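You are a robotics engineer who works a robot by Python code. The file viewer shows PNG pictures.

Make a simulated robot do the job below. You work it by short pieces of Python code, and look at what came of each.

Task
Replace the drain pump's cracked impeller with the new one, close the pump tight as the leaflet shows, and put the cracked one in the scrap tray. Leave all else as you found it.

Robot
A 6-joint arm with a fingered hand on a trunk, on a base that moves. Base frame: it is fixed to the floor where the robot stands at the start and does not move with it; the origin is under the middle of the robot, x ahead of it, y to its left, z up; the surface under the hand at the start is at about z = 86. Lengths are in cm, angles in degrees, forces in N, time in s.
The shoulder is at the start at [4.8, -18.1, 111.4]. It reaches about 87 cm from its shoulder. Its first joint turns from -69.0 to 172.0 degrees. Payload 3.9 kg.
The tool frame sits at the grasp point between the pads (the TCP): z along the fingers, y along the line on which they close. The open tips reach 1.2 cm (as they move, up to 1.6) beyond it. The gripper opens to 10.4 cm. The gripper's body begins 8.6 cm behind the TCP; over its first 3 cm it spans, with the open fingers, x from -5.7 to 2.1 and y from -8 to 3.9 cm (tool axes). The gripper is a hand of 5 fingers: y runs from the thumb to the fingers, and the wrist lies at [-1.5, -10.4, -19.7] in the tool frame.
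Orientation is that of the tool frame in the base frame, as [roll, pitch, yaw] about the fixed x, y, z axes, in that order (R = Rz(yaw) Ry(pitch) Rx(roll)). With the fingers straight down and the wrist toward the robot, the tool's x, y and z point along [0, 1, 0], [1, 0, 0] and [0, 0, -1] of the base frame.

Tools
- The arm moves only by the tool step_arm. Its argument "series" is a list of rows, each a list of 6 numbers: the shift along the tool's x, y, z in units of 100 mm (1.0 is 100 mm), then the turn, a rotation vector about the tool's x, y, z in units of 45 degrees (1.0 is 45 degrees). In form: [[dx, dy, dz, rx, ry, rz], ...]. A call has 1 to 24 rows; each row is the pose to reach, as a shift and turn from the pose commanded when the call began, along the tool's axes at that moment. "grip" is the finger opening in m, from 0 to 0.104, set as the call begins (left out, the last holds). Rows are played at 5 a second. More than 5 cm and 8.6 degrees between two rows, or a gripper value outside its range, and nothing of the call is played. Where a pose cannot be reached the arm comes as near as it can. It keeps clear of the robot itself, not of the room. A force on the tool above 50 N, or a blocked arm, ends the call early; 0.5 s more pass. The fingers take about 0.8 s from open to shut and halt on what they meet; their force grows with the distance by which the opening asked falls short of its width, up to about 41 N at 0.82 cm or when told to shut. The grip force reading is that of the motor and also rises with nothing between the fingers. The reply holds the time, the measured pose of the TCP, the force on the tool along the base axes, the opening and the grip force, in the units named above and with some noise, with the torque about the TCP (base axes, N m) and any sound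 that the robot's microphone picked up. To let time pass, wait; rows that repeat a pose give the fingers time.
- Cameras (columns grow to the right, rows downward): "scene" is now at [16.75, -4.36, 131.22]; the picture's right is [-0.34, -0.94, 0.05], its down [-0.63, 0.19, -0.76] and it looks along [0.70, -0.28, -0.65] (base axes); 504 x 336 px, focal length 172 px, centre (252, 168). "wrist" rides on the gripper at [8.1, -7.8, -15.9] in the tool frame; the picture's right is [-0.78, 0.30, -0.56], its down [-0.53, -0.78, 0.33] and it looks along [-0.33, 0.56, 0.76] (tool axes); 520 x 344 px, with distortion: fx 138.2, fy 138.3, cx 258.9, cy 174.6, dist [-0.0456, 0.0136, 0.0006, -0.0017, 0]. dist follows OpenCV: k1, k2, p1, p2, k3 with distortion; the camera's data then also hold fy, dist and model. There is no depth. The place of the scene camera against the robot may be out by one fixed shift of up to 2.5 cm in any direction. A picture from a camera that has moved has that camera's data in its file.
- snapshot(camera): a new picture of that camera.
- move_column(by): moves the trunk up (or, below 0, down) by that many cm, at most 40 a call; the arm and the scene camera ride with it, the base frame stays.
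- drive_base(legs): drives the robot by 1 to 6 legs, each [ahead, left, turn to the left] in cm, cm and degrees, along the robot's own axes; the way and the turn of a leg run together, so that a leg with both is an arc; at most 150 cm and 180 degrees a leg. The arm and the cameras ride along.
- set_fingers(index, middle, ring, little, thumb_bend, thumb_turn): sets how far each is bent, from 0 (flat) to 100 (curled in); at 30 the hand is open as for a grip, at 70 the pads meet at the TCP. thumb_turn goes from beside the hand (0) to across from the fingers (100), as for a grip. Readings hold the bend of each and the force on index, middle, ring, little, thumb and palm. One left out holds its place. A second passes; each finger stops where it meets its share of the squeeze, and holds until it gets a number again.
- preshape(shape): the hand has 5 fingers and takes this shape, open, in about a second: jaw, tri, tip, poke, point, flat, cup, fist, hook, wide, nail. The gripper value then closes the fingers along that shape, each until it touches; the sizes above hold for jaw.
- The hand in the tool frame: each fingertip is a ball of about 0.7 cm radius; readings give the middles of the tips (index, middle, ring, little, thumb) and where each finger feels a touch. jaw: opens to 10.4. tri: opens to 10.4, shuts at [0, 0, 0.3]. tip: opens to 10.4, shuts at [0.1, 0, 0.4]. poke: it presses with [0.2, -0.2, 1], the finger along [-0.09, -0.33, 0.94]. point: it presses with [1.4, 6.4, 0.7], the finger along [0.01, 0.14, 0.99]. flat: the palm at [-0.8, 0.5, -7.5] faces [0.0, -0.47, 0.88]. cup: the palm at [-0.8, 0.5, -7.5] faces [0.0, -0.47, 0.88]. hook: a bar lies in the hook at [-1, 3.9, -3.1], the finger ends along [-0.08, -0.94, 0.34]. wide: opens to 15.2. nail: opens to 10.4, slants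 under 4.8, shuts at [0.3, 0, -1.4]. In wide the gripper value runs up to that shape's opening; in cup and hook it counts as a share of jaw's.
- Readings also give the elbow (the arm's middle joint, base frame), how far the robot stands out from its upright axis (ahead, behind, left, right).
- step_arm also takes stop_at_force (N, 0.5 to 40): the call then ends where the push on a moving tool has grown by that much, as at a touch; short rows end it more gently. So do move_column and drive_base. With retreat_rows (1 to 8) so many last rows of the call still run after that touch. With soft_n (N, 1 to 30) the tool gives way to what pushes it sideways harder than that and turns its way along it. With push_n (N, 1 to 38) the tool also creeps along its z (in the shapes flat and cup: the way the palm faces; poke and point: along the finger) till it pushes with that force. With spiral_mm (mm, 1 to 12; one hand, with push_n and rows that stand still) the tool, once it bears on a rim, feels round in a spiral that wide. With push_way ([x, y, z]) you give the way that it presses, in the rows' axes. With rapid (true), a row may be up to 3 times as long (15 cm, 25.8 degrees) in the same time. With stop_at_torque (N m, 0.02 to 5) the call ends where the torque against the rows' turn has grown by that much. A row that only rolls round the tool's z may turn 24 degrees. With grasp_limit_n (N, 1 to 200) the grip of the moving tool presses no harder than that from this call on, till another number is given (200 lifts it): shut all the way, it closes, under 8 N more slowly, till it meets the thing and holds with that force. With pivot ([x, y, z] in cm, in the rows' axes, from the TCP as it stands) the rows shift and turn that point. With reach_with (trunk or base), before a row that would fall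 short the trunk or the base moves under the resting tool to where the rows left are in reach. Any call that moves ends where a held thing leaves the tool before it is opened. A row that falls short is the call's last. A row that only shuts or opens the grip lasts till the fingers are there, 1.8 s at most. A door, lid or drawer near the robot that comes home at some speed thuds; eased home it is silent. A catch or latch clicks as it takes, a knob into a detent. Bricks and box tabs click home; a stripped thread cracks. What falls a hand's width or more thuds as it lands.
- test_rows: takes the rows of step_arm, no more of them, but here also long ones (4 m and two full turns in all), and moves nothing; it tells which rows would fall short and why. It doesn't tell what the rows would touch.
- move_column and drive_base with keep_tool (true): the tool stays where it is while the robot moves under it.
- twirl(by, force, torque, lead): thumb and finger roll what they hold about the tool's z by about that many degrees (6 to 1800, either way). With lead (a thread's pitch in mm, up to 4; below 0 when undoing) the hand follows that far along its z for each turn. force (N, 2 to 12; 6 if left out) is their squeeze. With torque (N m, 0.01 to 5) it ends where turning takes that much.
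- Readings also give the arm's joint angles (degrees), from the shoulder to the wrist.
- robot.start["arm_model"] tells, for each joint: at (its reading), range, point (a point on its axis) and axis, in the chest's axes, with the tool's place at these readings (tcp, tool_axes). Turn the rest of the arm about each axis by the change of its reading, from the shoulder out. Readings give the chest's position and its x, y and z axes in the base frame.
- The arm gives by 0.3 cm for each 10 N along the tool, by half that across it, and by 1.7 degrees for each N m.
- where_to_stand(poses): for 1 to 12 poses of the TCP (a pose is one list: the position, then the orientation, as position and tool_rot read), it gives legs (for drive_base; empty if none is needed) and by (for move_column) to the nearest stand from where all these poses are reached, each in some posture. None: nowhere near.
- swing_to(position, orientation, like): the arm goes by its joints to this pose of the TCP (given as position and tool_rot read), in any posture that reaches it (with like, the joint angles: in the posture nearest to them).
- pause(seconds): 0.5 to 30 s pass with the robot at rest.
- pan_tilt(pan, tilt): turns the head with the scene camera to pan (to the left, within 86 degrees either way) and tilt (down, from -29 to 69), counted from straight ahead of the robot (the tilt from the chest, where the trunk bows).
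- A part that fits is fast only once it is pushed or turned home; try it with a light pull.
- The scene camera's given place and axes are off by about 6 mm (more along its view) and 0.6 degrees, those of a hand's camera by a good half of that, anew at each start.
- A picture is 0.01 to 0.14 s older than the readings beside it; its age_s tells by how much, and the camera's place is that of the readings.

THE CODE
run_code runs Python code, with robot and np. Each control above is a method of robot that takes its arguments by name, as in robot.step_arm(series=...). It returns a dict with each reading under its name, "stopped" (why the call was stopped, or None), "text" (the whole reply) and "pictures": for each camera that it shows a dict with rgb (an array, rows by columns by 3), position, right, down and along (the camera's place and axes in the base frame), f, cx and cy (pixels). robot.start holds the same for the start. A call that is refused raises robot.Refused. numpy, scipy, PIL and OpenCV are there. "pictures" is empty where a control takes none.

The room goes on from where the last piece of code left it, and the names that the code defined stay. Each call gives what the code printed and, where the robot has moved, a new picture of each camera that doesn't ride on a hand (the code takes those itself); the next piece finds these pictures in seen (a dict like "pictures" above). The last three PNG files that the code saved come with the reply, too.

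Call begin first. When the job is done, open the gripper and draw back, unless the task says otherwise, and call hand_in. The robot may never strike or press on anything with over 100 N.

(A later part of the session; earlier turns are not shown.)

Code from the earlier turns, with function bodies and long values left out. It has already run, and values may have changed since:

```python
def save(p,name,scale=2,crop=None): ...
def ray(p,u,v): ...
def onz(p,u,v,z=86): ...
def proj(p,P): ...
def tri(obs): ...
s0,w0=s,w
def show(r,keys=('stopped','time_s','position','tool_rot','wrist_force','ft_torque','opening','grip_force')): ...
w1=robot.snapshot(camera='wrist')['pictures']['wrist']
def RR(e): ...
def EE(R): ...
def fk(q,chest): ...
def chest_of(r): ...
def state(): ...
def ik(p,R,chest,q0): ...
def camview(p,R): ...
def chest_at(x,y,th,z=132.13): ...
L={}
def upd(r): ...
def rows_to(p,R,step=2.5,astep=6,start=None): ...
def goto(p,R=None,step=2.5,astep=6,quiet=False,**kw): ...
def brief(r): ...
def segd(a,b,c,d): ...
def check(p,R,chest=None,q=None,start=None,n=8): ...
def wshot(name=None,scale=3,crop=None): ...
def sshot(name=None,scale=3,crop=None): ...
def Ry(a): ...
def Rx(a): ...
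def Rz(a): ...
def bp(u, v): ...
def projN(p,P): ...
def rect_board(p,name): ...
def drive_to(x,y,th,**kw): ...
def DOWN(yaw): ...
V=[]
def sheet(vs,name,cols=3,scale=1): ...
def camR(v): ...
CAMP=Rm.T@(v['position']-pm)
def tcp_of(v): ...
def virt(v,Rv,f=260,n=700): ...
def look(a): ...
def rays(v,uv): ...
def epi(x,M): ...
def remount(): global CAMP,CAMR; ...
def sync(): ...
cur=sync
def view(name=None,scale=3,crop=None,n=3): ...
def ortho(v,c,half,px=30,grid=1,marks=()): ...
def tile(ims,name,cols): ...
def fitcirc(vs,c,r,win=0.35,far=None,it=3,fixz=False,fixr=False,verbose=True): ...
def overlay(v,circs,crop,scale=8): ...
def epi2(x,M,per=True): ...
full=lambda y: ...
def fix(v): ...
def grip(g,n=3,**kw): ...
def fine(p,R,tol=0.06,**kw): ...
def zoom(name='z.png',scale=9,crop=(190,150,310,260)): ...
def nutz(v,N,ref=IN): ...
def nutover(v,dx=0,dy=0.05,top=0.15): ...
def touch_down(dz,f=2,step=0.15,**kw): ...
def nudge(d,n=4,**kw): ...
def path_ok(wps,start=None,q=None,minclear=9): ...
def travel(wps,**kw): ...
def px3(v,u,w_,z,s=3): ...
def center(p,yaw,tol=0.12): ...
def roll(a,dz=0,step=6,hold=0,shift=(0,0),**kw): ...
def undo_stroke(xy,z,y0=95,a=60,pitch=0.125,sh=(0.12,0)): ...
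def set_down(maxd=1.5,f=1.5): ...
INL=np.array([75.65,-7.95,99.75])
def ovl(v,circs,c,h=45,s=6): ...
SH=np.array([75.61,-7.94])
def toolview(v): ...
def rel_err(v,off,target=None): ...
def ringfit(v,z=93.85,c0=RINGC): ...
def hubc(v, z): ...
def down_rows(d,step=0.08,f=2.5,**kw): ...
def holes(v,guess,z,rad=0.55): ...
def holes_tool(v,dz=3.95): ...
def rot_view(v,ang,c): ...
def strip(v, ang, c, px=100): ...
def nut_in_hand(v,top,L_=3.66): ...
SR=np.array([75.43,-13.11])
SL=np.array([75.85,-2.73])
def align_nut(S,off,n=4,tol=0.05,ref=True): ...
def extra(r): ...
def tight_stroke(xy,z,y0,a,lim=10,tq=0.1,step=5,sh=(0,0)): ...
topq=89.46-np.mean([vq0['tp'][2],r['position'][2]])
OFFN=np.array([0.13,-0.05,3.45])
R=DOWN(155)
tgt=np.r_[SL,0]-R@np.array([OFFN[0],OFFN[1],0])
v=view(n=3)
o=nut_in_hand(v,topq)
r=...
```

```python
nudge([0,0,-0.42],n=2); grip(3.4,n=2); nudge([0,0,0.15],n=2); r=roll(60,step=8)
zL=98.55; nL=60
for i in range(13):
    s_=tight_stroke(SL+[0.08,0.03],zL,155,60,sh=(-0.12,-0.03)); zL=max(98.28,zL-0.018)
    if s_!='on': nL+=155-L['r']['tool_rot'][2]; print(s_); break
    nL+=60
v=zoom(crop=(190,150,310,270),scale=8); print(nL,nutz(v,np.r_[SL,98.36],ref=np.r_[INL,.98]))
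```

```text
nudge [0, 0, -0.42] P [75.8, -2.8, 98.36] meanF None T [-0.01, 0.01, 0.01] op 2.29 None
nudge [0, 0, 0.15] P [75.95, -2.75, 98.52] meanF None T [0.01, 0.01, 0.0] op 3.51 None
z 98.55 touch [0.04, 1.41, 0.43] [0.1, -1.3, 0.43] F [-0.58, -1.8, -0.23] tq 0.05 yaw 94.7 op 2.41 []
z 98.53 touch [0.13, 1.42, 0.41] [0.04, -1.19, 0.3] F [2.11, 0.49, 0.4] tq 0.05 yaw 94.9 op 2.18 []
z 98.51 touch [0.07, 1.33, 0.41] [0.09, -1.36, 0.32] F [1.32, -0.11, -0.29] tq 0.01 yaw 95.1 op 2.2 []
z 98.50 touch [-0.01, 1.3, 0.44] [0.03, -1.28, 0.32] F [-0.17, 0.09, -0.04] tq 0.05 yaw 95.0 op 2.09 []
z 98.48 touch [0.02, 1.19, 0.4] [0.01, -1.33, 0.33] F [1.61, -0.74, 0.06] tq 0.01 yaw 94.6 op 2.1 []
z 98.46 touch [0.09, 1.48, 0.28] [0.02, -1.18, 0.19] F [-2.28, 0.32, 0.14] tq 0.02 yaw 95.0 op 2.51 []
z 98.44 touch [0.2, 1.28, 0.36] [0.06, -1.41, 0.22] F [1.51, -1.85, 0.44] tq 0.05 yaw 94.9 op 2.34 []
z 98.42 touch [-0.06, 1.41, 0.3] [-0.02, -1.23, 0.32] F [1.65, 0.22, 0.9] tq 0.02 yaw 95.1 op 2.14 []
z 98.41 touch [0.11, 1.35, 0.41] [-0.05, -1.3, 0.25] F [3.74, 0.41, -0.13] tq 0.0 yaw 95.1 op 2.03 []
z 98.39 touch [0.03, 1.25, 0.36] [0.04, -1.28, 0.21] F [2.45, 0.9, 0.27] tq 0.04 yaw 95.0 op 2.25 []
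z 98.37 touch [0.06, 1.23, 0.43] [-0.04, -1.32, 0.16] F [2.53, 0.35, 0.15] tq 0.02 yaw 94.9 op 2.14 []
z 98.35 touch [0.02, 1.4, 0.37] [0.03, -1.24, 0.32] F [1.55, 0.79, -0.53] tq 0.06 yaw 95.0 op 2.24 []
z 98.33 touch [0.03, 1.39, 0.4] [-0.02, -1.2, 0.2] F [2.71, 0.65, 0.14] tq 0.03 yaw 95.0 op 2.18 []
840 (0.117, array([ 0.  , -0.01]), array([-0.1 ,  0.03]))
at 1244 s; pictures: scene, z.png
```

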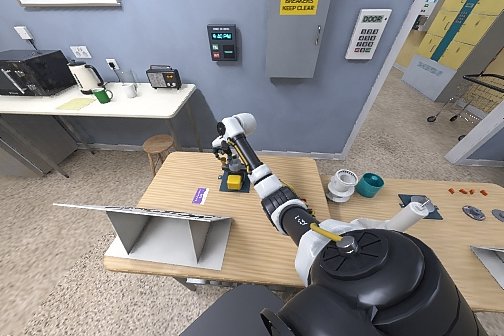

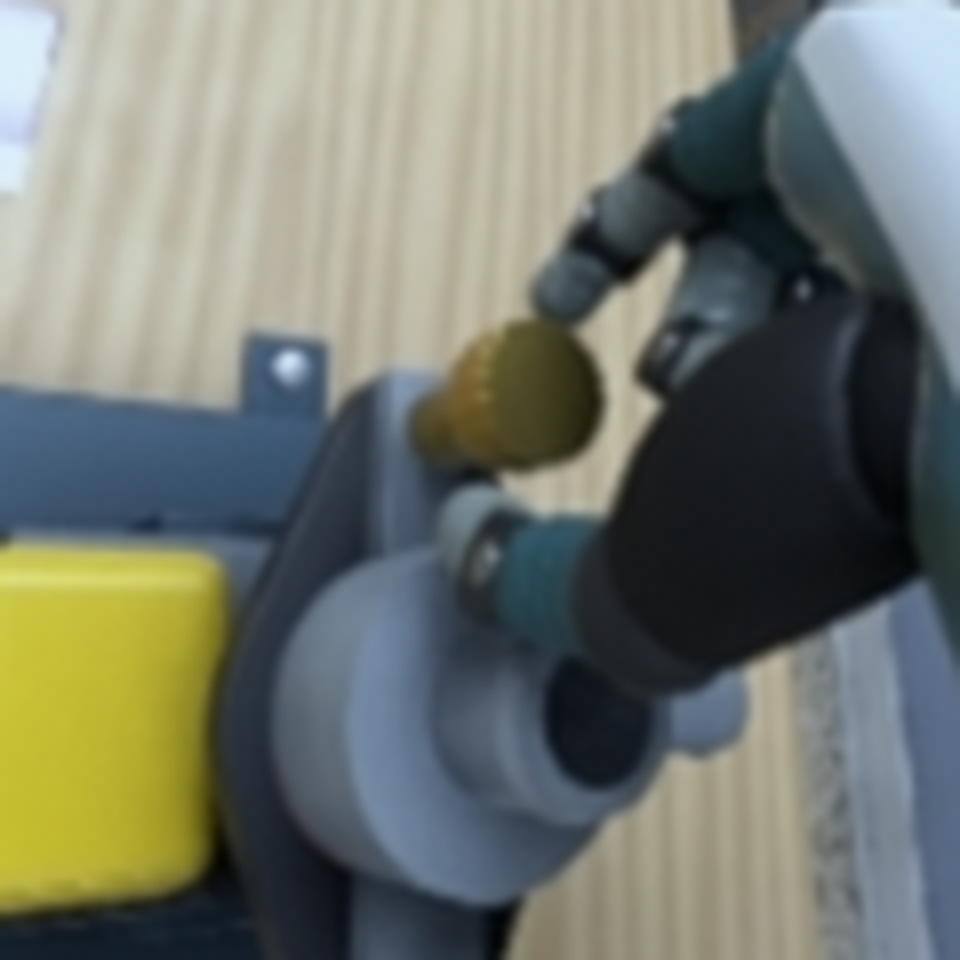

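```python
for i in range(16):
    s_=tight_stroke(SL+[0.08,0.03],zL,155,60,sh=(-0.05,-0.03)); zL=max(98.26,zL-0.018)
    if s_!='on': nL+=155-L['r']['tool_rot'][2]; print(s_); break
    nL+=60
v=zoom(crop=(190,150,310,270),scale=8); print(nL)
```

```text
z 98.32 touch [-0.01, 1.32, 0.33] [0.09, -1.32, 0.29] F [2.47, 0.77, 0.51] tq 0.02 yaw 94.8 op 2.01 []
z 98.30 touch [0.09, 1.24, 0.43] [0.02, -1.32, 0.28] F [2.38, -0.07, -0.35] tq 0.0 yaw 95.2 op 1.89 []
z 98.28 touch [0.03, 1.61, 0.38] [-0.01, -1.08, 0.35] F [-3.09, -3.69, 0.78] tq 0.03 yaw 94.9 op 2.13 []
z 98.26 touch [0.24, 1.37, 0.37] [-0.05, -1.09, 0.28] F [-3.67, -4.84, 0.66] tq 0.07 yaw 94.6 op 1.96 []
z 98.26 touch [0.23, 1.39, 0.38] [0.07, -1.2, 0.29] F [-1.11, -3.06, 0.21] tq 0.01 yaw 94.5 op 2.11 []
z 98.26 touch [0.15, 1.35, 0.44] [0.13, -1.32, 0.28] F [0.56, -0.96, 0.19] tq 0.02 yaw 94.7 op 2.11 []
z 98.26 touch [0.11, 1.39, 0.38] [0.1, -1.2, 0.33] F [-2.02, -0.85, 0.3] tq 0.02 yaw 95.2 op 2.21 []
z 98.26 touch [0.07, 1.44, 0.37] [-0.02, -1.29, 0.3] F [-0.52, -0.48, 0.05] tq 0.0 yaw 95.1 op 1.87 []
z 98.26 touch [0.06, 1.38, 0.44] [0.11, -1.14, 0.15] F [-1.62, 0.11, 0.42] tq 0.04 yaw 95.1 op 2.29 []
z 98.26 touch [0.18, 1.39, 0.4] [0.02, -1.19, 0.22] F [-1.88, -1.0, 0.88] tq -0.01 yaw 94.8 op 2.38 []
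z 98.26 touch [0.03, 1.45, 0.41] [0.09, -1.2, 0.2] F [-1.59, -2.92, -0.06] tq 0.04 yaw 94.7 op 2.21 []
z 98.26 touch [0.17, 1.47, 0.41] [0.22, -1.22, 0.33] F [-0.9, -2.3, -0.4] tq 0.1 yaw 96.9 op 2.16 ['stopped in row 13: the torque grew by the amount asked; the commanded pose is now the measured one']
stopped
1558.1
at 1347 s; pictures: scene, z.png
```

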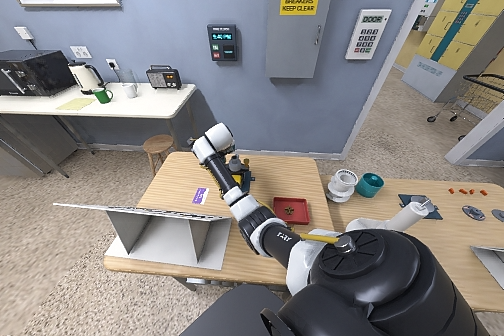

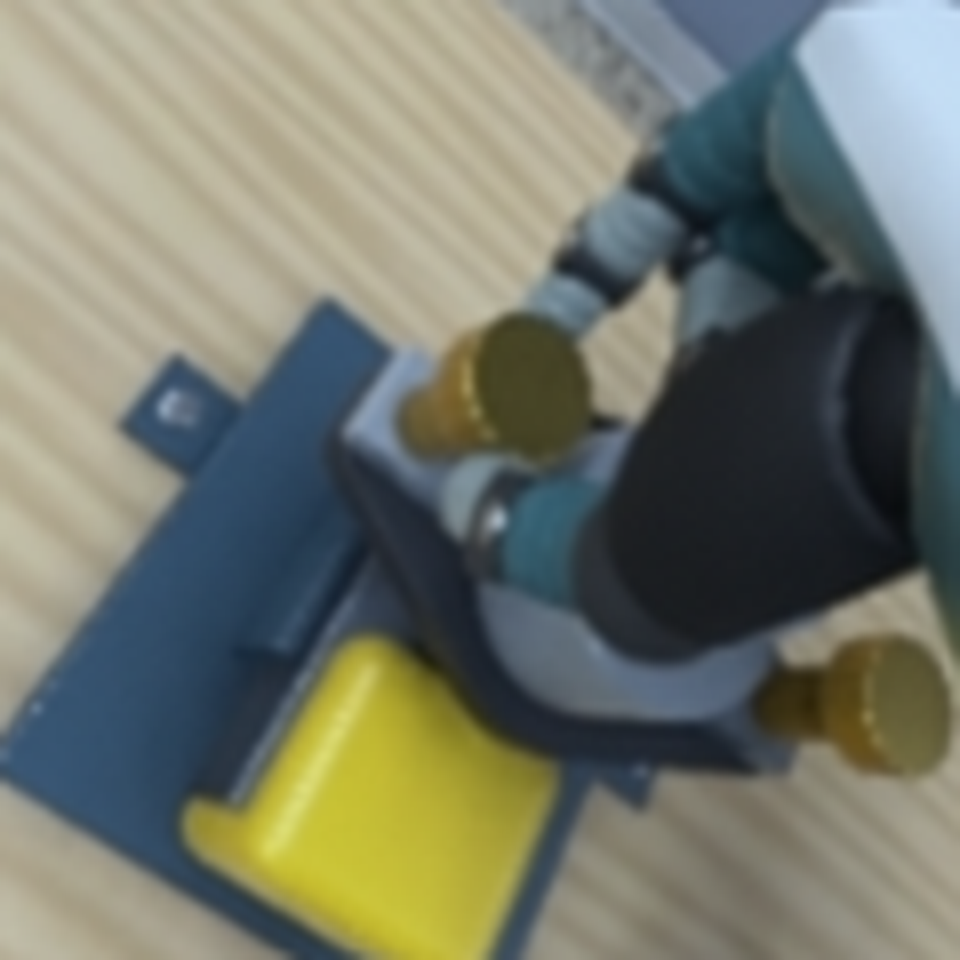

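```python
def tq_mean(n=4):
    return float(np.mean([upd(robot.pause(seconds=0.5))['ft_torque'][2] for _ in range(n)]))
def snug(maxt=0.22,step=3,nmax=16):
    for i in range(nmax):
        r=roll(-step,step=step,hold=2); t=(r['ft_torque'][2]+2*tq_mean(2))/3
        print(r['tool_rot'][2],'tq %.3f'%t,r['mean force'],r['fingertips'][0],r['fingertips'][4],r['finger forces'][0],extra(r))
        if t>maxt or r['stopped'] or extra(r): break
    return t
grip(3.4,n=2); roll(53,step=8); center(np.r_[SL+[0.05,0.03],98.26],150)
r=grip(0,n=5,grasp_limit_n=8); r=grip(0,n=4,grasp_limit_n=25); brief(r)
t=snug()
```

```text
t 1354.6 P [76.2, -2.99, 98.12] [179.8, -0.1, 149.9] F [3.0, -1.6, 0.7] T [0.0, -0.06, -0.02] op 2.14 gf 25.5 ff [21.2, 0.0, 0.1, 0.1, 21.2, 0.1] | stop: None | mean force: [2.31, -0.4, 0.37] / touch: [[0.1, 1.49, 0.4], -, -, -, [0.27, -1.13, 0.15]] / joints allow a turn about the tool's z of: [130.0, -50.0]
147.0 tq -0.007 [3.58, -1.31, -0.1] [0.11, 1.89, 0.37] [0.1, -1.57, 0.21] 22.3 []
144.1 tq 0.003 [3.62, -1.26, -0.13] [0.11, 1.89, 0.37] [0.05, -1.43, 0.27] 21.6 []
141.5 tq 0.093 [1.33, -1.94, -0.43] [-0.01, 1.76, 0.43] [0.05, -1.43, 0.27] 19.9 []
138.2 tq 0.107 [2.16, -2.96, 0.34] [-0.01, 1.76, 0.43] [0.06, -1.55, 0.26] 19.7 []
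135.4 tq 0.127 [1.57, -2.8, 0.51] [-0.01, 1.76, 0.43] [0.06, -1.55, 0.26] 19.5 []
132.2 tq 0.120 [1.83, -4.85, 0.31] [0.02, 1.64, 0.31] [0.19, -1.65, 0.14] 18.7 []
129.3 tq 0.117 [1.53, -4.35, 0.08] [0.02, 1.64, 0.31] [0.19, -1.65, 0.14] 18.8 []
126.5 tq 0.153 [0.91, -4.52, 0.1] [0.02, 1.64, 0.31] [0.0, -1.54, 0.21] 19.9 []
123.2 tq 0.150 [0.0, -4.75, 0.09] [0.02, 1.64, 0.31] [0.08, -1.6, 0.23] 18.9 []
120.4 tq 0.167 [-0.54, -5.13, 0.03] [0.02, 1.64, 0.31] [0.08, -1.6, 0.23] 18.9 []
117.2 tq 0.180 [-0.94, -6.41, 0.77] [0.02, 1.64, 0.31] [0.1, -1.65, 0.27] 18.2 []
114.2 tq 0.167 [-0.72, -7.3, -0.02] [0.02, 1.64, 0.31] [0.11, -1.61, 0.2] 18.8 []
111.5 tq 0.210 [-0.6, -7.06, 0.27] [0.02, 1.64, 0.31] [0.08, -1.66, 0.18] 18.6 []
108.3 tq 0.207 [-0.76, -6.27, 0.13] [0.02, 1.64, 0.31] [0.08, -1.66, 0.18] 18.8 []
105.6 tq 0.207 [-2.11, -5.95, 0.83] [0.02, 1.64, 0.31] [0.08, -1.66, 0.18] 18.3 []
102.3 tq 0.203 [-2.77, -7.75, 0.59] [0.0, 1.63, 0.33] [0.08, -1.66, 0.18] 18.6 []
at 1383 s; pictures: scene
```

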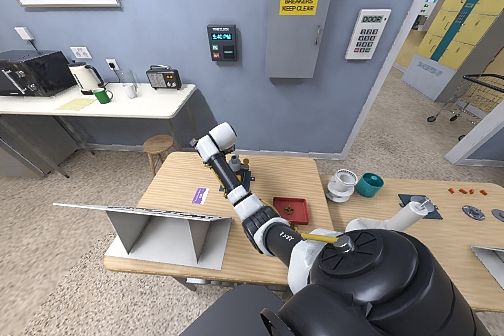

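```python
grip(3.4,n=2); roll(33,step=8); center(np.r_[SL+[0.08,0.0],98.26],135,tol=0.05)
r=grip(0,n=5,grasp_limit_n=8); r=grip(0,n=4,grasp_limit_n=35); brief(r)
t=snug(maxt=0.235,step=2.5,nmax=9)
```

```text
t 1389.5 P [76.03, -2.96, 98.34] [-179.8, 0.3, 134.5] F [1.1, -2.9, -0.6] T [0.02, -0.04, 0.01] op 1.75 gf 35.0 ff [29.0, 0.0, 0.1, 0.1, 30.1, 0.0] | stop: None | mean force: [1.57, -1.31, -0.14] / touch: [[0.12, 1.37, 0.42], -, -, -, [0.12, -1.16, 0.18]] / joints allow a turn about the tool's z of: [120.0, -70.0]
132.2 tq 0.020 [-0.79, -2.68, 0.35] [-0.06, 1.71, 0.4] [-0.1, -1.6, 0.11] 28.1 []
129.8 tq 0.103 [-0.67, -2.07, 0.13] [-0.06, 1.71, 0.4] [-0.23, -1.55, 0.16] 27.5 []
127.6 tq 0.147 [-1.37, -3.04, -0.17] [-0.06, 1.71, 0.4] [-0.23, -1.55, 0.16] 27.6 []
125.2 tq 0.190 [-0.27, -2.99, -0.05] [-0.06, 1.71, 0.4] [-0.23, -1.55, 0.16] 28.1 []
122.5 tq 0.227 [0.17, -4.11, 0.21] [-0.06, 1.71, 0.4] [-0.14, -1.62, 0.2] 28.0 []
120.2 tq 0.220 [0.14, -5.75, 0.23] [-0.06, 1.71, 0.4] [-0.14, -1.62, 0.2] 27.1 []
117.5 tq 0.250 [-1.38, -6.08, -0.34] [-0.06, 1.71, 0.4] [0.02, -1.61, 0.19] 27.3 []
at 1402 s; pictures: scene
```

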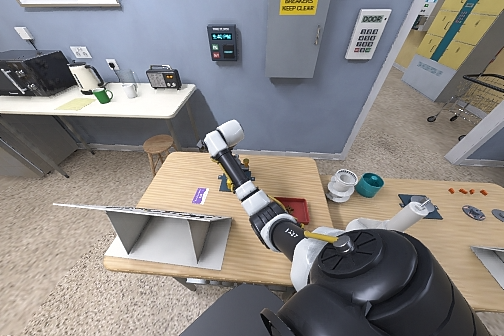

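```python
grip(3.6,n=3)
p,R=cur(); goto(p+[0,0,4.5],R,step=1,stop_at_force=4)
travel([([*SR,102.8],DOWN(155)),([*SR,100.3],DOWN(155))],step=1.5)
r=goto([SR[0]+0.03,SR[1]+0.05,98.24],DOWN(155),step=0.5,stop_at_force=4); center(np.r_[SR+[0.03,0.05],98.24],155)
r=grip(0,n=5,grasp_limit_n=8); r=grip(0,n=4,grasp_limit_n=33); brief(r)
t=snug(maxt=0.235,step=3,nmax=22)
```

```text
t 1406.0 P [76.13, -2.8, 102.79] [-179.6, 0.3, 117.5] F [0.4, -0.3, -0.5] T [0.0, -0.01, 0.01] op 3.79 gf 0.0 ff [0.0, 0.1, 0.0, 0.0, 0.0, 0.0] | stop: None | joints allow a turn about the tool's z of: [110.0, -90.0]
path: err 0.00 clear 18 [ 23.  43.   0.  92.  57. -79. -21.]
t 1408.9 P [75.52, -13.1, 100.24] [179.9, -0.4, 155.3] F [-0.5, 0.5, -0.3] T [0.01, -0.04, 0.02] op 3.78 gf 0.1 ff [0.0, 0.0, 0.1, 0.0, 0.0, 0.1] | stop: None | joints allow a turn about the tool's z of: [140.0, -70.0]
t 1410.2 P [75.68, -13.06, 98.36] [-179.8, 0.3, 155.4] F [-0.5, 0.0, -0.5] T [-0.02, 0.0, -0.03] op 3.78 gf 0.0 ff [0.0, 0.0, 0.0, 0.0, 0.0, 0.0] | stop: None | joints allow a turn about the tool's z of: [150.0, -70.0]
t 1413.7 P [75.4, -13.03, 98.35] [179.6, 0.0, 154.8] F [-0.6, -0.6, 0.5] T [0.02, -0.01, 0.0] op 1.88 gf 33.0 ff [28.6, 0.1, 0.1, 0.0, 29.3, 0.0] | stop: None | mean force: [-0.05, 0.18, 0.14] / touch: [[0.06, 1.37, 0.39], -, -, -, [-0.01, -1.2, 0.14]] / joints allow a turn about the tool's z of: [150.0, -70.0]
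152.1 tq 0.040 [-1.66, -1.26, -0.11] [0.02, 1.72, 0.47] [-0.11, -1.71, 0.18] 27.8 []
148.7 tq 0.097 [-1.84, -1.88, -0.22] [0.03, 1.73, 0.47] [-0.14, -1.68, 0.18] 27.9 []
146.0 tq 0.120 [-1.22, -2.48, -0.17] [0.03, 1.73, 0.47] [-0.14, -1.68, 0.18] 29.6 []
142.8 tq 0.170 [-1.51, -2.71, -0.41] [0.01, 1.72, 0.34] [-0.04, -1.68, 0.17] 29.0 []
140.1 tq 0.143 [-1.53, -2.55, -0.02] [0.01, 1.72, 0.34] [-0.04, -1.68, 0.17] 29.0 []
136.9 tq 0.167 [-0.97, -2.71, -0.48] [0.01, 1.72, 0.34] [-0.04, -1.68, 0.17] 29.0 []
134.3 tq 0.170 [-1.26, -2.0, -0.3] [0.01, 1.72, 0.34] [-0.04, -1.68, 0.17] 29.1 []
131.1 tq 0.180 [-1.49, -2.14, 0.21] [0.01, 1.72, 0.34] [-0.04, -1.68, 0.17] 29.0 []
128.1 tq 0.163 [0.2, -2.78, 0.13] [0.01, 1.72, 0.34] [0.18, -1.7, 0.16] 29.4 []
125.2 tq 0.167 [-0.35, -2.78, 0.03] [0.01, 1.72, 0.34] [0.06, -1.66, 0.2] 30.4 []
122.0 tq 0.180 [-1.85, -0.57, 0.45] [0.01, 1.72, 0.34] [-0.1, -1.66, 0.14] 30.5 []
119.0 tq 0.210 [-1.69, -1.91, -0.04] [0.01, 1.72, 0.34] [-0.1, -1.66, 0.14] 29.9 []
116.4 tq 0.240 [-1.75, -2.17, -0.07] [0.01, 1.72, 0.34] [-0.1, -1.66, 0.14] 30.1 []
at 1436 s; pictures: scene
```

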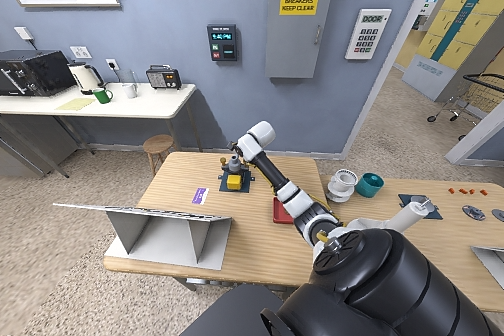

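```python
t=snug(maxt=0.235,step=3,nmax=2)
grip(4.0,n=3)
p,R=cur(); goto(p+[0,0,5],R,step=1,stop_at_force=4)
VF=[]
for p,R in (([78,-14,108],DOWN(140)),([82,-12,106],DOWN(110)),([80,-8,108],Ry(-25)@DOWN(140)),([76,-4,108],DOWN(160)),([79,-21,103],DOWN(135)),([84,-23.5,95],DOWN(140))):
    travel([(p,R)],step=1.8); robot.pause(seconds=0.5); VF.append(view(n=4))
a=fitcirc(VF,[*SL,98.35],1.3,far=-0.2,fixr=True);b=fitcirc(VF,[*SR,98.35],1.3,far=-0.2,fixr=True);c=fitcirc(VF,INL,.98,win=.25)
print('nut tops below inlet top',c[2]-a[2],c[2]-b[2],'before',99.745-98.361,99.745-98.368)
tile([ovl(x,[],[*SH,96],h=62,s=6) for x in (VF[2],V[4],VF[5],VF[1])],'t.png',2)
```

```text
113.3 tq 0.240 [-1.04, -2.61, 0.13] [0.01, 1.72, 0.34] [-0.02, -1.62, 0.24] 30.1 []
t 1441.7 P [75.6, -12.91, 103.4] [-180.0, -0.1, 112.7] F [0.0, -1.1, 0.6] T [0.0, 0.0, -0.02] op 4.05 gf 0.0 ff [0.0, 0.1, 0.1, 0.0, 0.0, 0.0] | stop: None | joints allow a turn about the tool's z of: [90.0, -100.0]
path: err 0.00 clear 27 [ 30.  44.   0.  94.  49. -86.  -4.]
t 1443.1 P [77.71, -13.91, 108.16] [-180.0, -0.1, 140.1] F [-0.3, 0.2, 0.3] T [-0.01, 0.02, -0.01] op 4.05 gf 0.1 ff [0.0, 0.1, 0.1, 0.0, 0.0, 0.0] | stop: None | joints allow a turn about the tool's z of: [110.0, -60.0]
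path: err 0.00 clear 22 [ 37.  30.   0.  84.  17. -86.  15.]
t 1445.2 P [82.14, -12.05, 106.16] [179.8, 0.2, 110.1] F [0.9, -0.3, 0.3] T [0.03, 0.02, 0.02] op 4.05 gf 0.1 ff [0.1, 0.1, 0.0, 0.0, 0.1, 0.0] | stop: None | joints allow a turn about the tool's z of: [100.0, -80.0]
path: err 0.00 clear 22 [ 25.  30.   0. 101.  21. -69. -10.]
t 1447.3 P [80.05, -8.14, 108.22] [163.3, 18.8, 137.0] F [-0.7, 0.9, 0.1] T [0.0, -0.02, 0.01] op 4.05 gf 0.1 ff [0.0, 0.0, 0.1, 0.0, 0.0, 0.0] | stop: None | joints allow a turn about the tool's z of: [190.0, -100.0]
path: err 0.00 clear 20 [ 43.  28.   0.  84.  44. -95. -25.]
t 1449.5 P [76.04, -3.9, 108.03] [-180.0, -0.1, 160.5] F [-0.1, -0.5, -0.2] T [-0.03, 0.01, -0.01] op 4.05 gf 0.1 ff [0.0, 0.0, 0.0, 0.0, 0.0, 0.0] | stop: None | joints allow a turn about the tool's z of: [160.0, -50.0]
path: err 0.00 clear 22 [ 15.  56.   0.  93.  57. -70.  -0.]
t 1453.0 P [79.06, -21.04, 102.92] [-179.9, 0.1, 135.2] F [0.3, -0.4, 0.9] T [-0.03, 0.01, 0.04] op 4.05 gf 0.0 ff [0.0, 0.1, 0.0, 0.0, 0.0, 0.0] | stop: None | joints allow a turn about the tool's z of: [120.0, -70.0]
path: err 0.00 clear 29 [ 28.  47.   0.  66.  57. -67. -28.]
t 1455.4 P [83.93, -23.61, 94.94] [-179.8, 0.0, 140.1] F [0.5, 0.3, 0.2] T [0.02, -0.01, -0.01] op 4.05 gf 0.1 ff [0.0, 0.0, 0.1, 0.0, 0.1, 0.0] | stop: None | joints allow a turn about the tool's z of: [130.0, -30.0]
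[75.818 -2.728 98.36   1.3  ] n 162 med 0.05
[ 75.443 -13.058  98.29    1.3  ] n 164 med 0.027
[75.641 -7.844 99.741  0.994] n 288 med 0.018
nut tops below inlet top 1.3807321588837311 1.450832436136622 before 1.3840000000000003 1.3770000000000095
at 1456 s; pictures: scene, t.png
```

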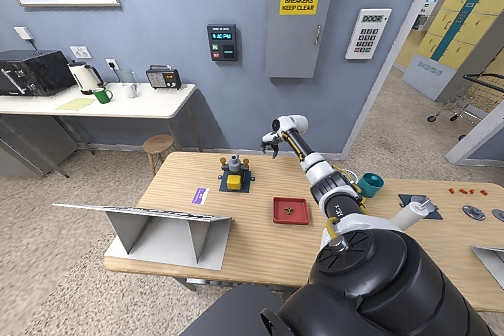

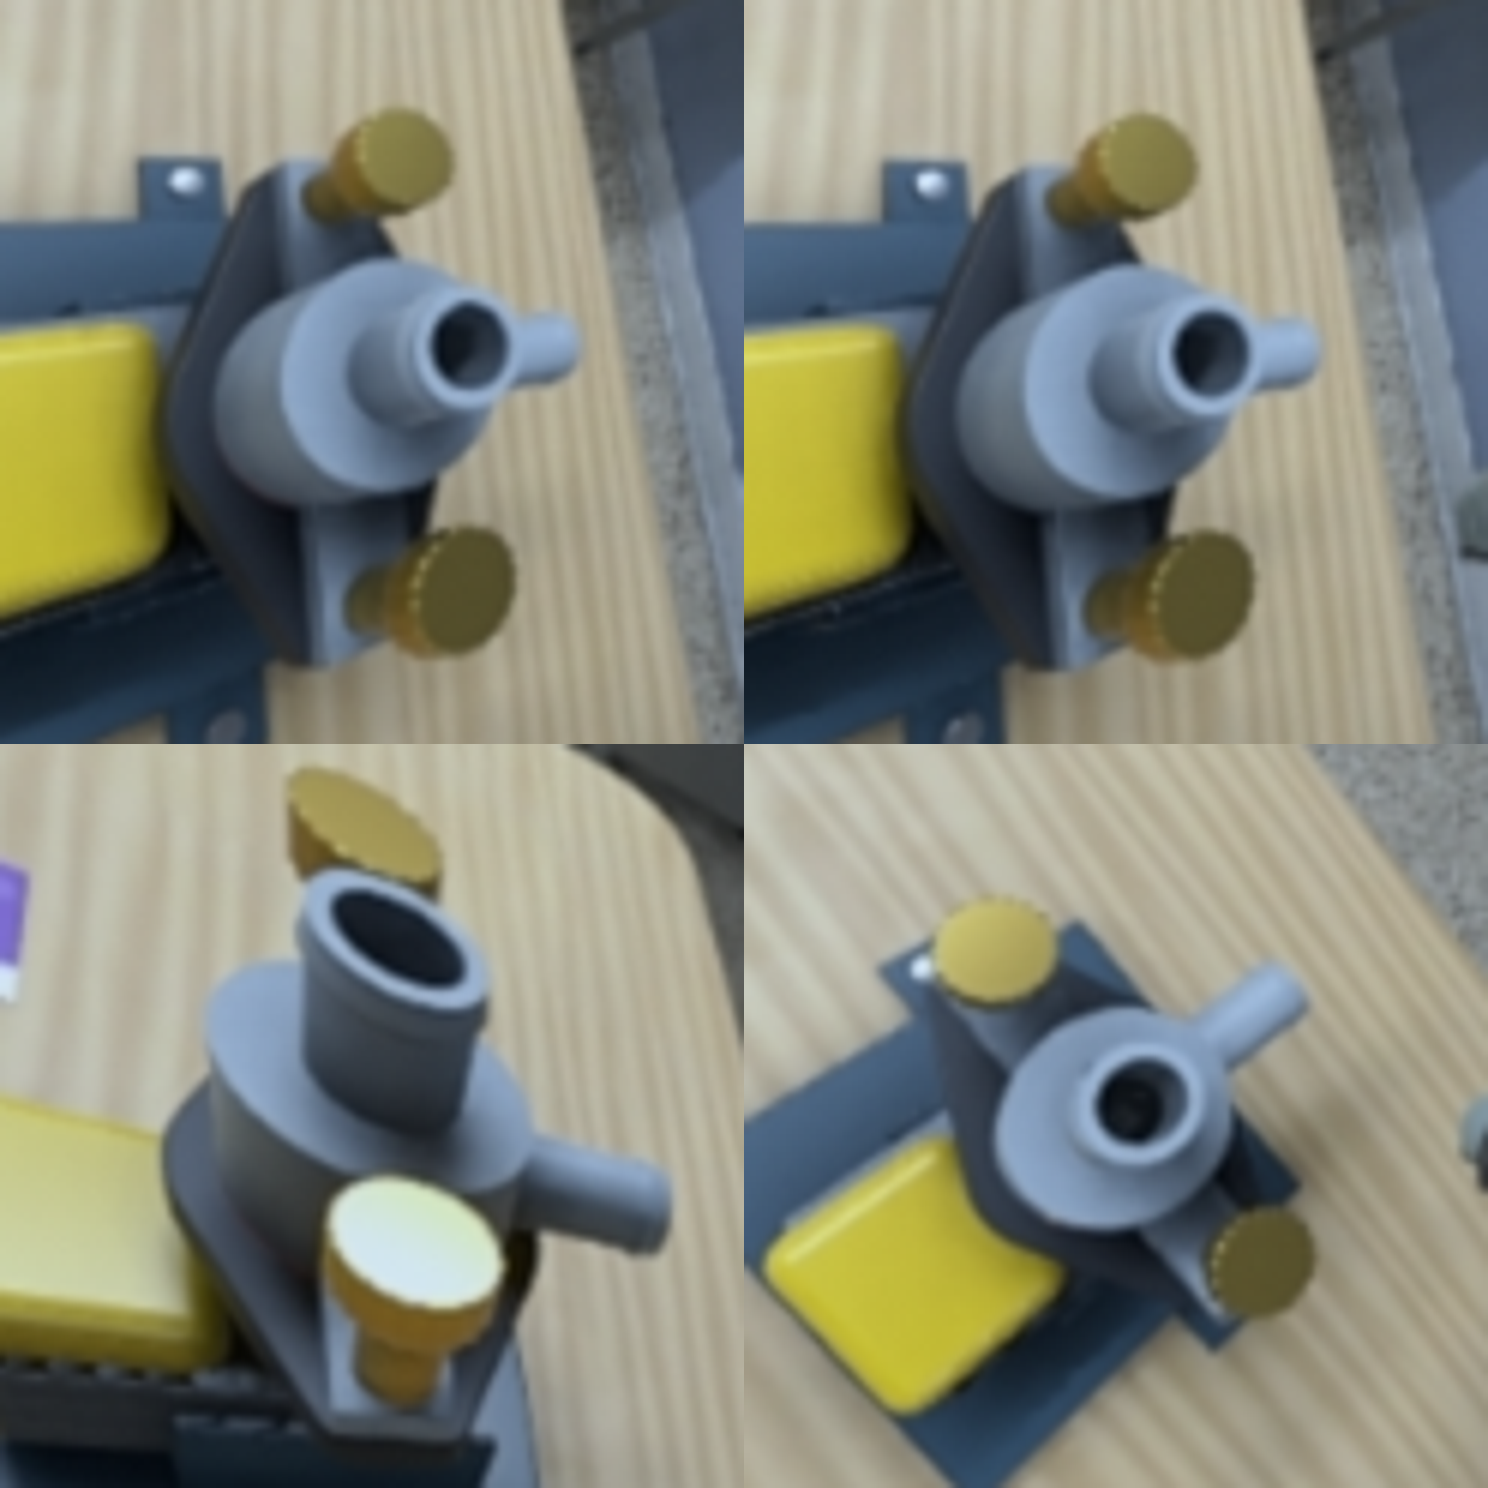

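```python
travel([([78,-22,101],DOWN(135)),([74,-16,105],DOWN(135))],step=1.8)
r=upd(robot.drive_base(legs=[[0,0,-22]])); brief(r)
drive_to(-8,-13,20)
robot.pan_tilt(pan=-15,tilt=45)
VB=[]
for p,R in (([58,-30,106],DOWN(165)),([48,-28,108],DOWN(180))):
    travel([(p,R)],step=1.8); robot.pause(seconds=0.5); VB.append(view(f'w{len(VB)}.png',n=4))
```

```text
path: err 0.00 clear 30 [ 14.  52.   0. 107.  50. -77.  10.]
t 1458.8 P [74.22, -15.96, 105.1] [-179.8, -0.1, 134.6] F [0.1, 0.9, -0.7] T [-0.01, 0.03, -0.02] op 4.05 gf 0.1 ff [0.0, 0.0, 0.1, 0.1, 0.1, 0.0] | stop: None | joints allow a turn about the tool's z of: [90.0, -70.0]
t 1460.5 P [69.26, -40.63, 105.08] [-179.8, -0.2, 112.5] F [-0.5, -0.4, -0.2] T [0.01, 0.0, -0.04] op 4.05 gf 0.0 ff [0.1, 0.0, 0.0, 0.1, 0.0, 0.0] | stop: None | 
t 1462.8 P [52.86, -37.86, 105.0] [-179.7, -0.1, 113.1] F [-0.3, -0.2, 0.3] T [-0.01, -0.02, 0.02] op 4.05 gf 0.1 ff [0.0, 0.1, 0.0, 0.1, 0.1, 0.0] | stop: None | 
[-7.58, -13.37, 20.6]
path: err 0.00 clear 31 [  48.   32.    0.   70.   58. -101.  -54.]
t 1467.1 P [57.89, -29.82, 106.09] [180.0, -0.3, 165.3] F [0.2, 0.1, 0.5] T [-0.01, -0.02, -0.01] op 4.05 gf 0.1 ff [0.0, 0.0, 0.0, 0.1, 0.0, 0.1] | stop: None | joints allow a turn about the tool's z of: [170.0, -30.0]
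path: err 0.00 clear 24 [  33.   40.    0.   98.   78. -107.  -46.]
t 1469.2 P [48.05, -28.06, 107.98] [-179.7, 0.4, 179.8] F [0.3, 0.2, -0.2] T [0.0, 0.0, 0.0] op 4.05 gf 0.2 ff [0.1, 0.0, 0.1, 0.0, 0.0, 0.0] | stop: None | joints allow a turn about the tool's z of: [140.0, -10.0]
at 1470 s; pictures: scene, w0.png, w1.png
```

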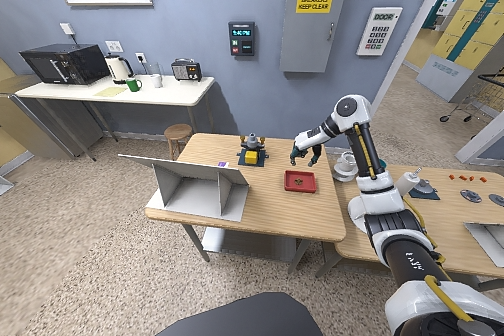

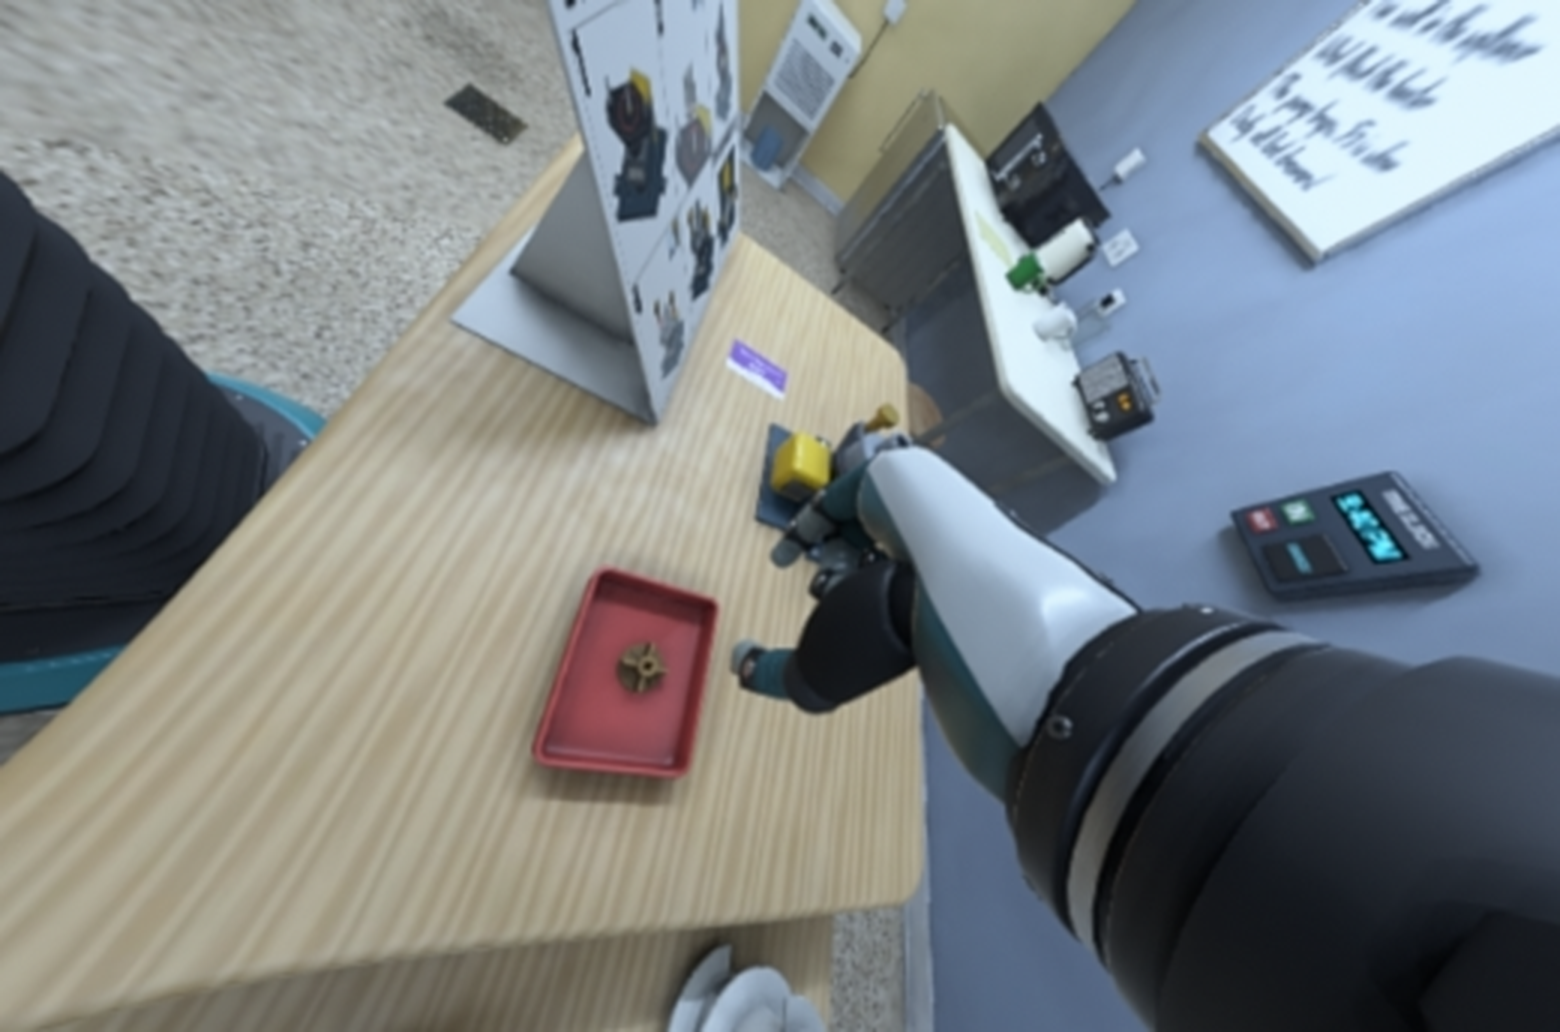

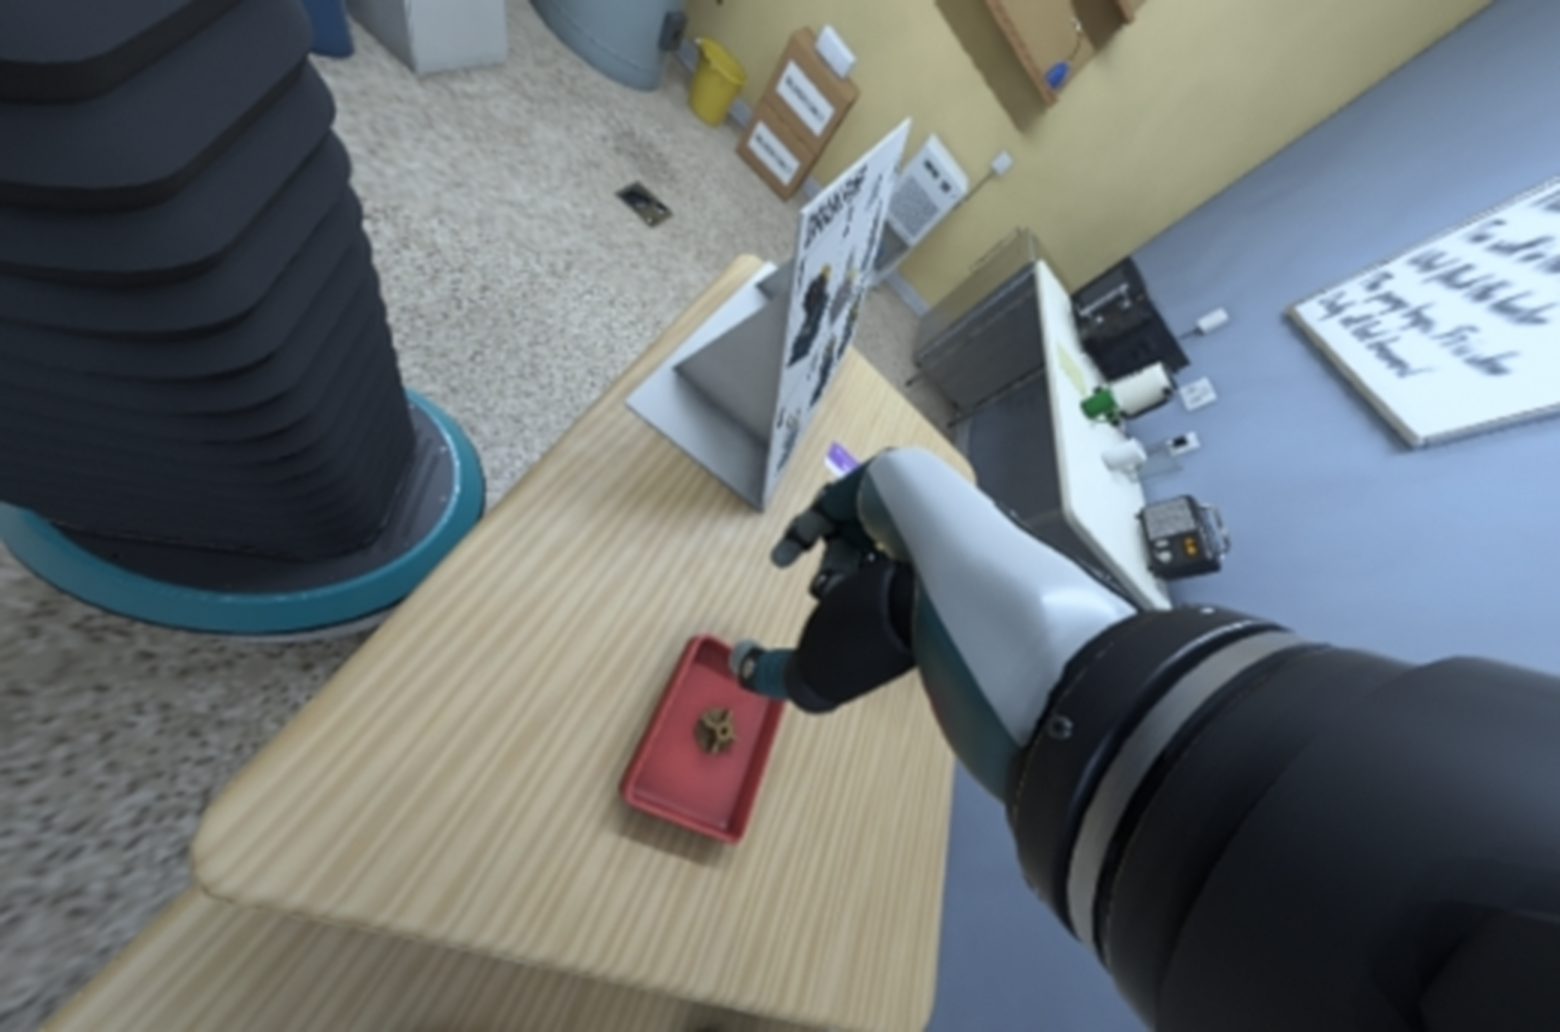

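```python
w1f=fix(dict(w1));w0f=fix(dict(w0))
print('start: front',px3(w1f,388,522,86),px3(w0f,357,377,86),px3(V[0],229,695,86),'rear',px3(w1f,197,672,86))
print('now: front',px3(VB[0],657,424,86),px3(VB[1],763,511,86),'rear',px3(VB[0],451,321,86),px3(VB[1],625,404,86),'rear left',px3(VB[1],768,263,86))
def P3(v,u,w_): return (v,(u+.5)/3-.5,(w_+.5)/3-.5)
# edge line = meeting of the two planes through camera and image edge
def plane(v,a,b):
    o,d1=ray(*P3(v,*a));o,d2=ray(*P3(v,*b));n=np.cross(d1,d2);return n/np.linalg.norm(n),o
n0,o0_=plane(VB[0],(655,420),(549,0));n1,o1_=plane(VB[1],(763,508),(801,213))
for z in (86,100,111): print(z,np.linalg.solve(np.array([n0,n1,[0,0,1]]),[n0@o0_,n1@o1_,z]))
o,d=ray(*P3(VB[1],801,213)); TRC=o+d*((o0_-o)@n0)/(d@n0); print('top right',TRC,'top left',px3(VB[1],909,119,TRC[2]))
```

```text
start: front [ 55.18 -10.39  86.  ] [ 55.27 -10.16  86.  ] [ 55.38 -10.54  86.  ] rear [36.41 -9.5  86.  ]
now: front [54.2  -7.94 86.  ] [54.52 -8.17 86.  ] rear [35.27 -6.65 86.  ] [35.38 -6.87 86.  ] rear left [38.7  34.59 86.  ]
86 [54.75 -9.33 86.  ]
100 [ 46.39  -7.8  100.  ]
111 [ 39.83  -6.59 111.  ]
top right [ 39.25  -6.49 111.97] top left [ 42.77  35.95 111.97]
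at 1470 s; pictures: none, as the robot has not moved
```

```python
BR=np.array([54.35,-8.05,86]);TRR=np.array([39.25,-6.75,112.]);e_=np.array([np.sin(np.radians(4.6)),np.cos(np.radians(4.6)),0])
d_=BR-TRR;d_-=e_*(d_@e_);d_/=np.linalg.norm(d_);n_=np.cross(d_,e_);print(d_,n_)
EP=BR+(TRR-BR)*0.5
BOARD=np.array([TRR,TRR+42.5*e_,BR+42.5*e_,BR])
def pinchR(a,sg):
    z=np.cos(np.radians(a))*d_+np.sin(np.radians(a))*e_;y=sg*n_;return np.array([np.cross(y,z),y,z]).T
for base in ((-7.6,-13.4,20.6),(-18,-10,20),(-18,-10,35)):
  c2=chest_at(*base)
  for sg in (1,-1):
    for a in (45,65,85):
        R=pinchR(a,sg);o=[]
        for p in (EP+1.6*e_,EP-5*e_):
            q,e=ik(p,R,c2,[20,40,0,100,50,-80,-20]);pts=fk(q,c2)[2];o.append(f"e{e:.1f} q{q.round()} el{pts[3].round()} wr{pts[5].round()}")
        print(base,sg,a,'cam',(EP+R@CAMP).round(),' | '.join(o))
```

```text
[ 0.5  -0.04 -0.86] [ 0.86 -0.07  0.5 ]
(-7.6, -13.4, 20.6) 1 45 cam [ 31. -12. 110.] e0.0 q[ -2. -12.   0. 112.  14. -34.  13.] el[ -0. -23. 100.] wr[ 30. -20. 105.] | e0.0 q[ -7.   2.   0. 117.  19. -32.  22.] el[ -1. -32.  99.] wr[ 30. -26. 105.]
(-7.6, -13.4, 20.6) 1 65 cam [ 32. -17. 107.] e0.0 q[ -2.   3.   0. 108.  58. -25.   0.] el[  2. -31.  99.] wr[ 33. -23. 100.] | e0.0 q[ -7.  17.   0. 111.  69. -19.   2.] el[  2. -40. 101.] wr[ 32. -30. 100.]
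(-7.6, -13.4, 20.6) 1 85 cam [ 34. -22. 103.] e0.0 q[  4.  16.   0.  90. 127. -31. -44.] el[  8. -37. 101.] wr[ 36. -25.  94.] | e0.0 q[ -0.  27.   0.  89. 145. -34. -52.] el[  8. -43. 103.] wr[ 36. -31.  94.]
(-7.6, -13.4, 20.6) -1 45 cam [ 49. -25. 108.] e0.3 q[  30.    2.    0.   95.   46. -115. -158.] el[ 19. -25. 105.] wr[ 47. -19. 117.] | e0.0 q[  26.   14.    0.  101.   58. -115. -155.] el[ 19. -32. 105.] wr[ 47. -25. 117.]
(-7.6, -13.4, 20.6) -1 65 cam [ 52. -26. 102.] e0.0 q[  29.   12.    0.   89.   69. -107. -170.] el[ 20. -30. 105.] wr[ 50. -23. 113.] | e0.0 q[  25.   23.    0.   93.   80. -105. -171.] el[ 19. -37. 106.] wr[ 49. -30. 113.]
(-7.6, -13.4, 20.6) -1 85 cam [ 56. -25.  97.] e5.9 q[  27.   17.    0.   90.   87. -104. -172.] el[ 19. -33. 105.] wr[ 49. -25. 112.] | e6.5 q[  24.   26.    0.   92.   95. -103. -172.] el[ 19. -39. 106.] wr[ 49. -31. 112.]
(-18, -10, 20) 1 45 cam [ 31. -12. 110.] e0.0 q[ 13.   2.   0.  94.  23. -30.  18.] el[ -0. -25. 101.] wr[ 30. -20. 105.] | e0.0 q[  8.  13.   0.  99.  31. -28.  21.] el[ -1. -31. 101.] wr[ 30. -26. 105.]
(-18, -10, 20) 1 65 cam [ 32. -17. 107.] e0.0 q[ 14.  13.   0.  88.  78. -25. -11.] el[  2. -31. 102.] wr[ 33. -23. 100.] | e0.0 q[ 10.  25.   0.  89.  94. -24. -16.] el[  2. -37. 103.] wr[ 32. -30. 100.]
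(-18, -10, 20) 1 85 cam [ 34. -22. 103.] e0.0 q[ 24.  19.   0.  60. 134. -44. -50.] el[  8. -32. 105.] wr[ 36. -25.  94.] | e0.0 q[ 21.  26.   0.  60. 141. -48. -50.] el[  7. -36. 106.] wr[ 36. -31.  94.]
(-18, -10, 20) -1 45 cam [ 49. -25. 108.] e0.1 q[  49.    8.    0.   61.   46. -107. -172.] el[ 16. -22. 113.] wr[ 47. -19. 117.] | e0.2 q[  45.   16.    0.   67.   53. -111. -172.] el[ 16. -27. 112.] wr[ 47. -25. 117.]
(-18, -10, 20) -1 65 cam [ 52. -26. 102.] e5.0 q[  42.   15.    0.   71.   67. -106. -172.] el[ 15. -27. 111.] wr[ 46. -23. 115.] | e5.2 q[  38.   23.    0.   75.   75. -107. -172.] el[ 14. -32. 110.] wr[ 45. -29. 116.]
(-18, -10, 20) -1 85 cam [ 56. -25.  97.] e10.9 q[  38.   19.    0.   76.   85. -104. -172.] el[ 13. -30. 110.] wr[ 44. -25. 114.] | e11.3 q[  36.   27.    0.   77.   92. -106. -172.] el[ 13. -34. 110.] wr[ 44. -30. 115.]
(-18, -10, 35) 1 45 cam [ 31. -12. 110.] e0.0 q[ -1.  21.   0.  99.  -2. -19.  62.] el[  2. -33. 101.] wr[ 30. -20. 105.] | e0.0 q[-11.  35.   0.  96. -21. -10.  94.] el[  3. -41. 105.] wr[ 30. -26. 105.]
(-18, -10, 35) 1 65 cam [ 32. -17. 107.] e0.0 q[-2. 32.  0. 97. 72. -5. 12.] el[  5. -38. 104.] wr[ 33. -23. 100.] | e1.0 q[-12.  43.   0. 101.  74.   4.  19.] el[  5. -44. 108.] wr[ 32. -29. 101.]
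(-18, -10, 35) 1 85 cam [ 34. -22. 103.] e0.7 q[  9.  37.   0.  66. 164. -39. -64.] el[ 11. -37. 107.] wr[ 37. -25.  94.] | e0.0 q[  3.  30.   0.  61. -10.  47. 103.] el[  7. -35. 104.] wr[ 36. -31.  94.]
(-18, -10, 35) -1 45 cam [ 49. -25. 108.] e0.0 q[  33.   31.    0.   81.   67. -103. -159.] el[ 18. -28. 110.] wr[ 47. -19. 117.] | e0.0 q[  26.   42.    0.   85.   78.  -99. -160.] el[ 17. -35. 112.] wr[ 47. -25. 117.]
(-18, -10, 35) -1 65 cam [ 52. -26. 102.] e2.1 q[  30.   37.    0.   77.   86.  -96. -172.] el[ 18. -32. 111.] wr[ 48. -23. 114.] | e3.2 q[  23.   47.    0.   81.   95.  -94. -172.] el[ 17. -38. 113.] wr[ 47. -28. 115.]
(-18, -10, 35) -1 85 cam [ 56. -25.  97.] e9.5 q[  26.   40.    0.   81.  100.  -93. -172.] el[ 17. -34. 111.] wr[ 47. -23. 114.] | e11.0 q[  23.   48.    0.   81.  106.  -94. -172.] el[ 17. -38. 113.] wr[ 47. -28. 115.]
at 1470 s; pictures: none, as the robot has not moved
```

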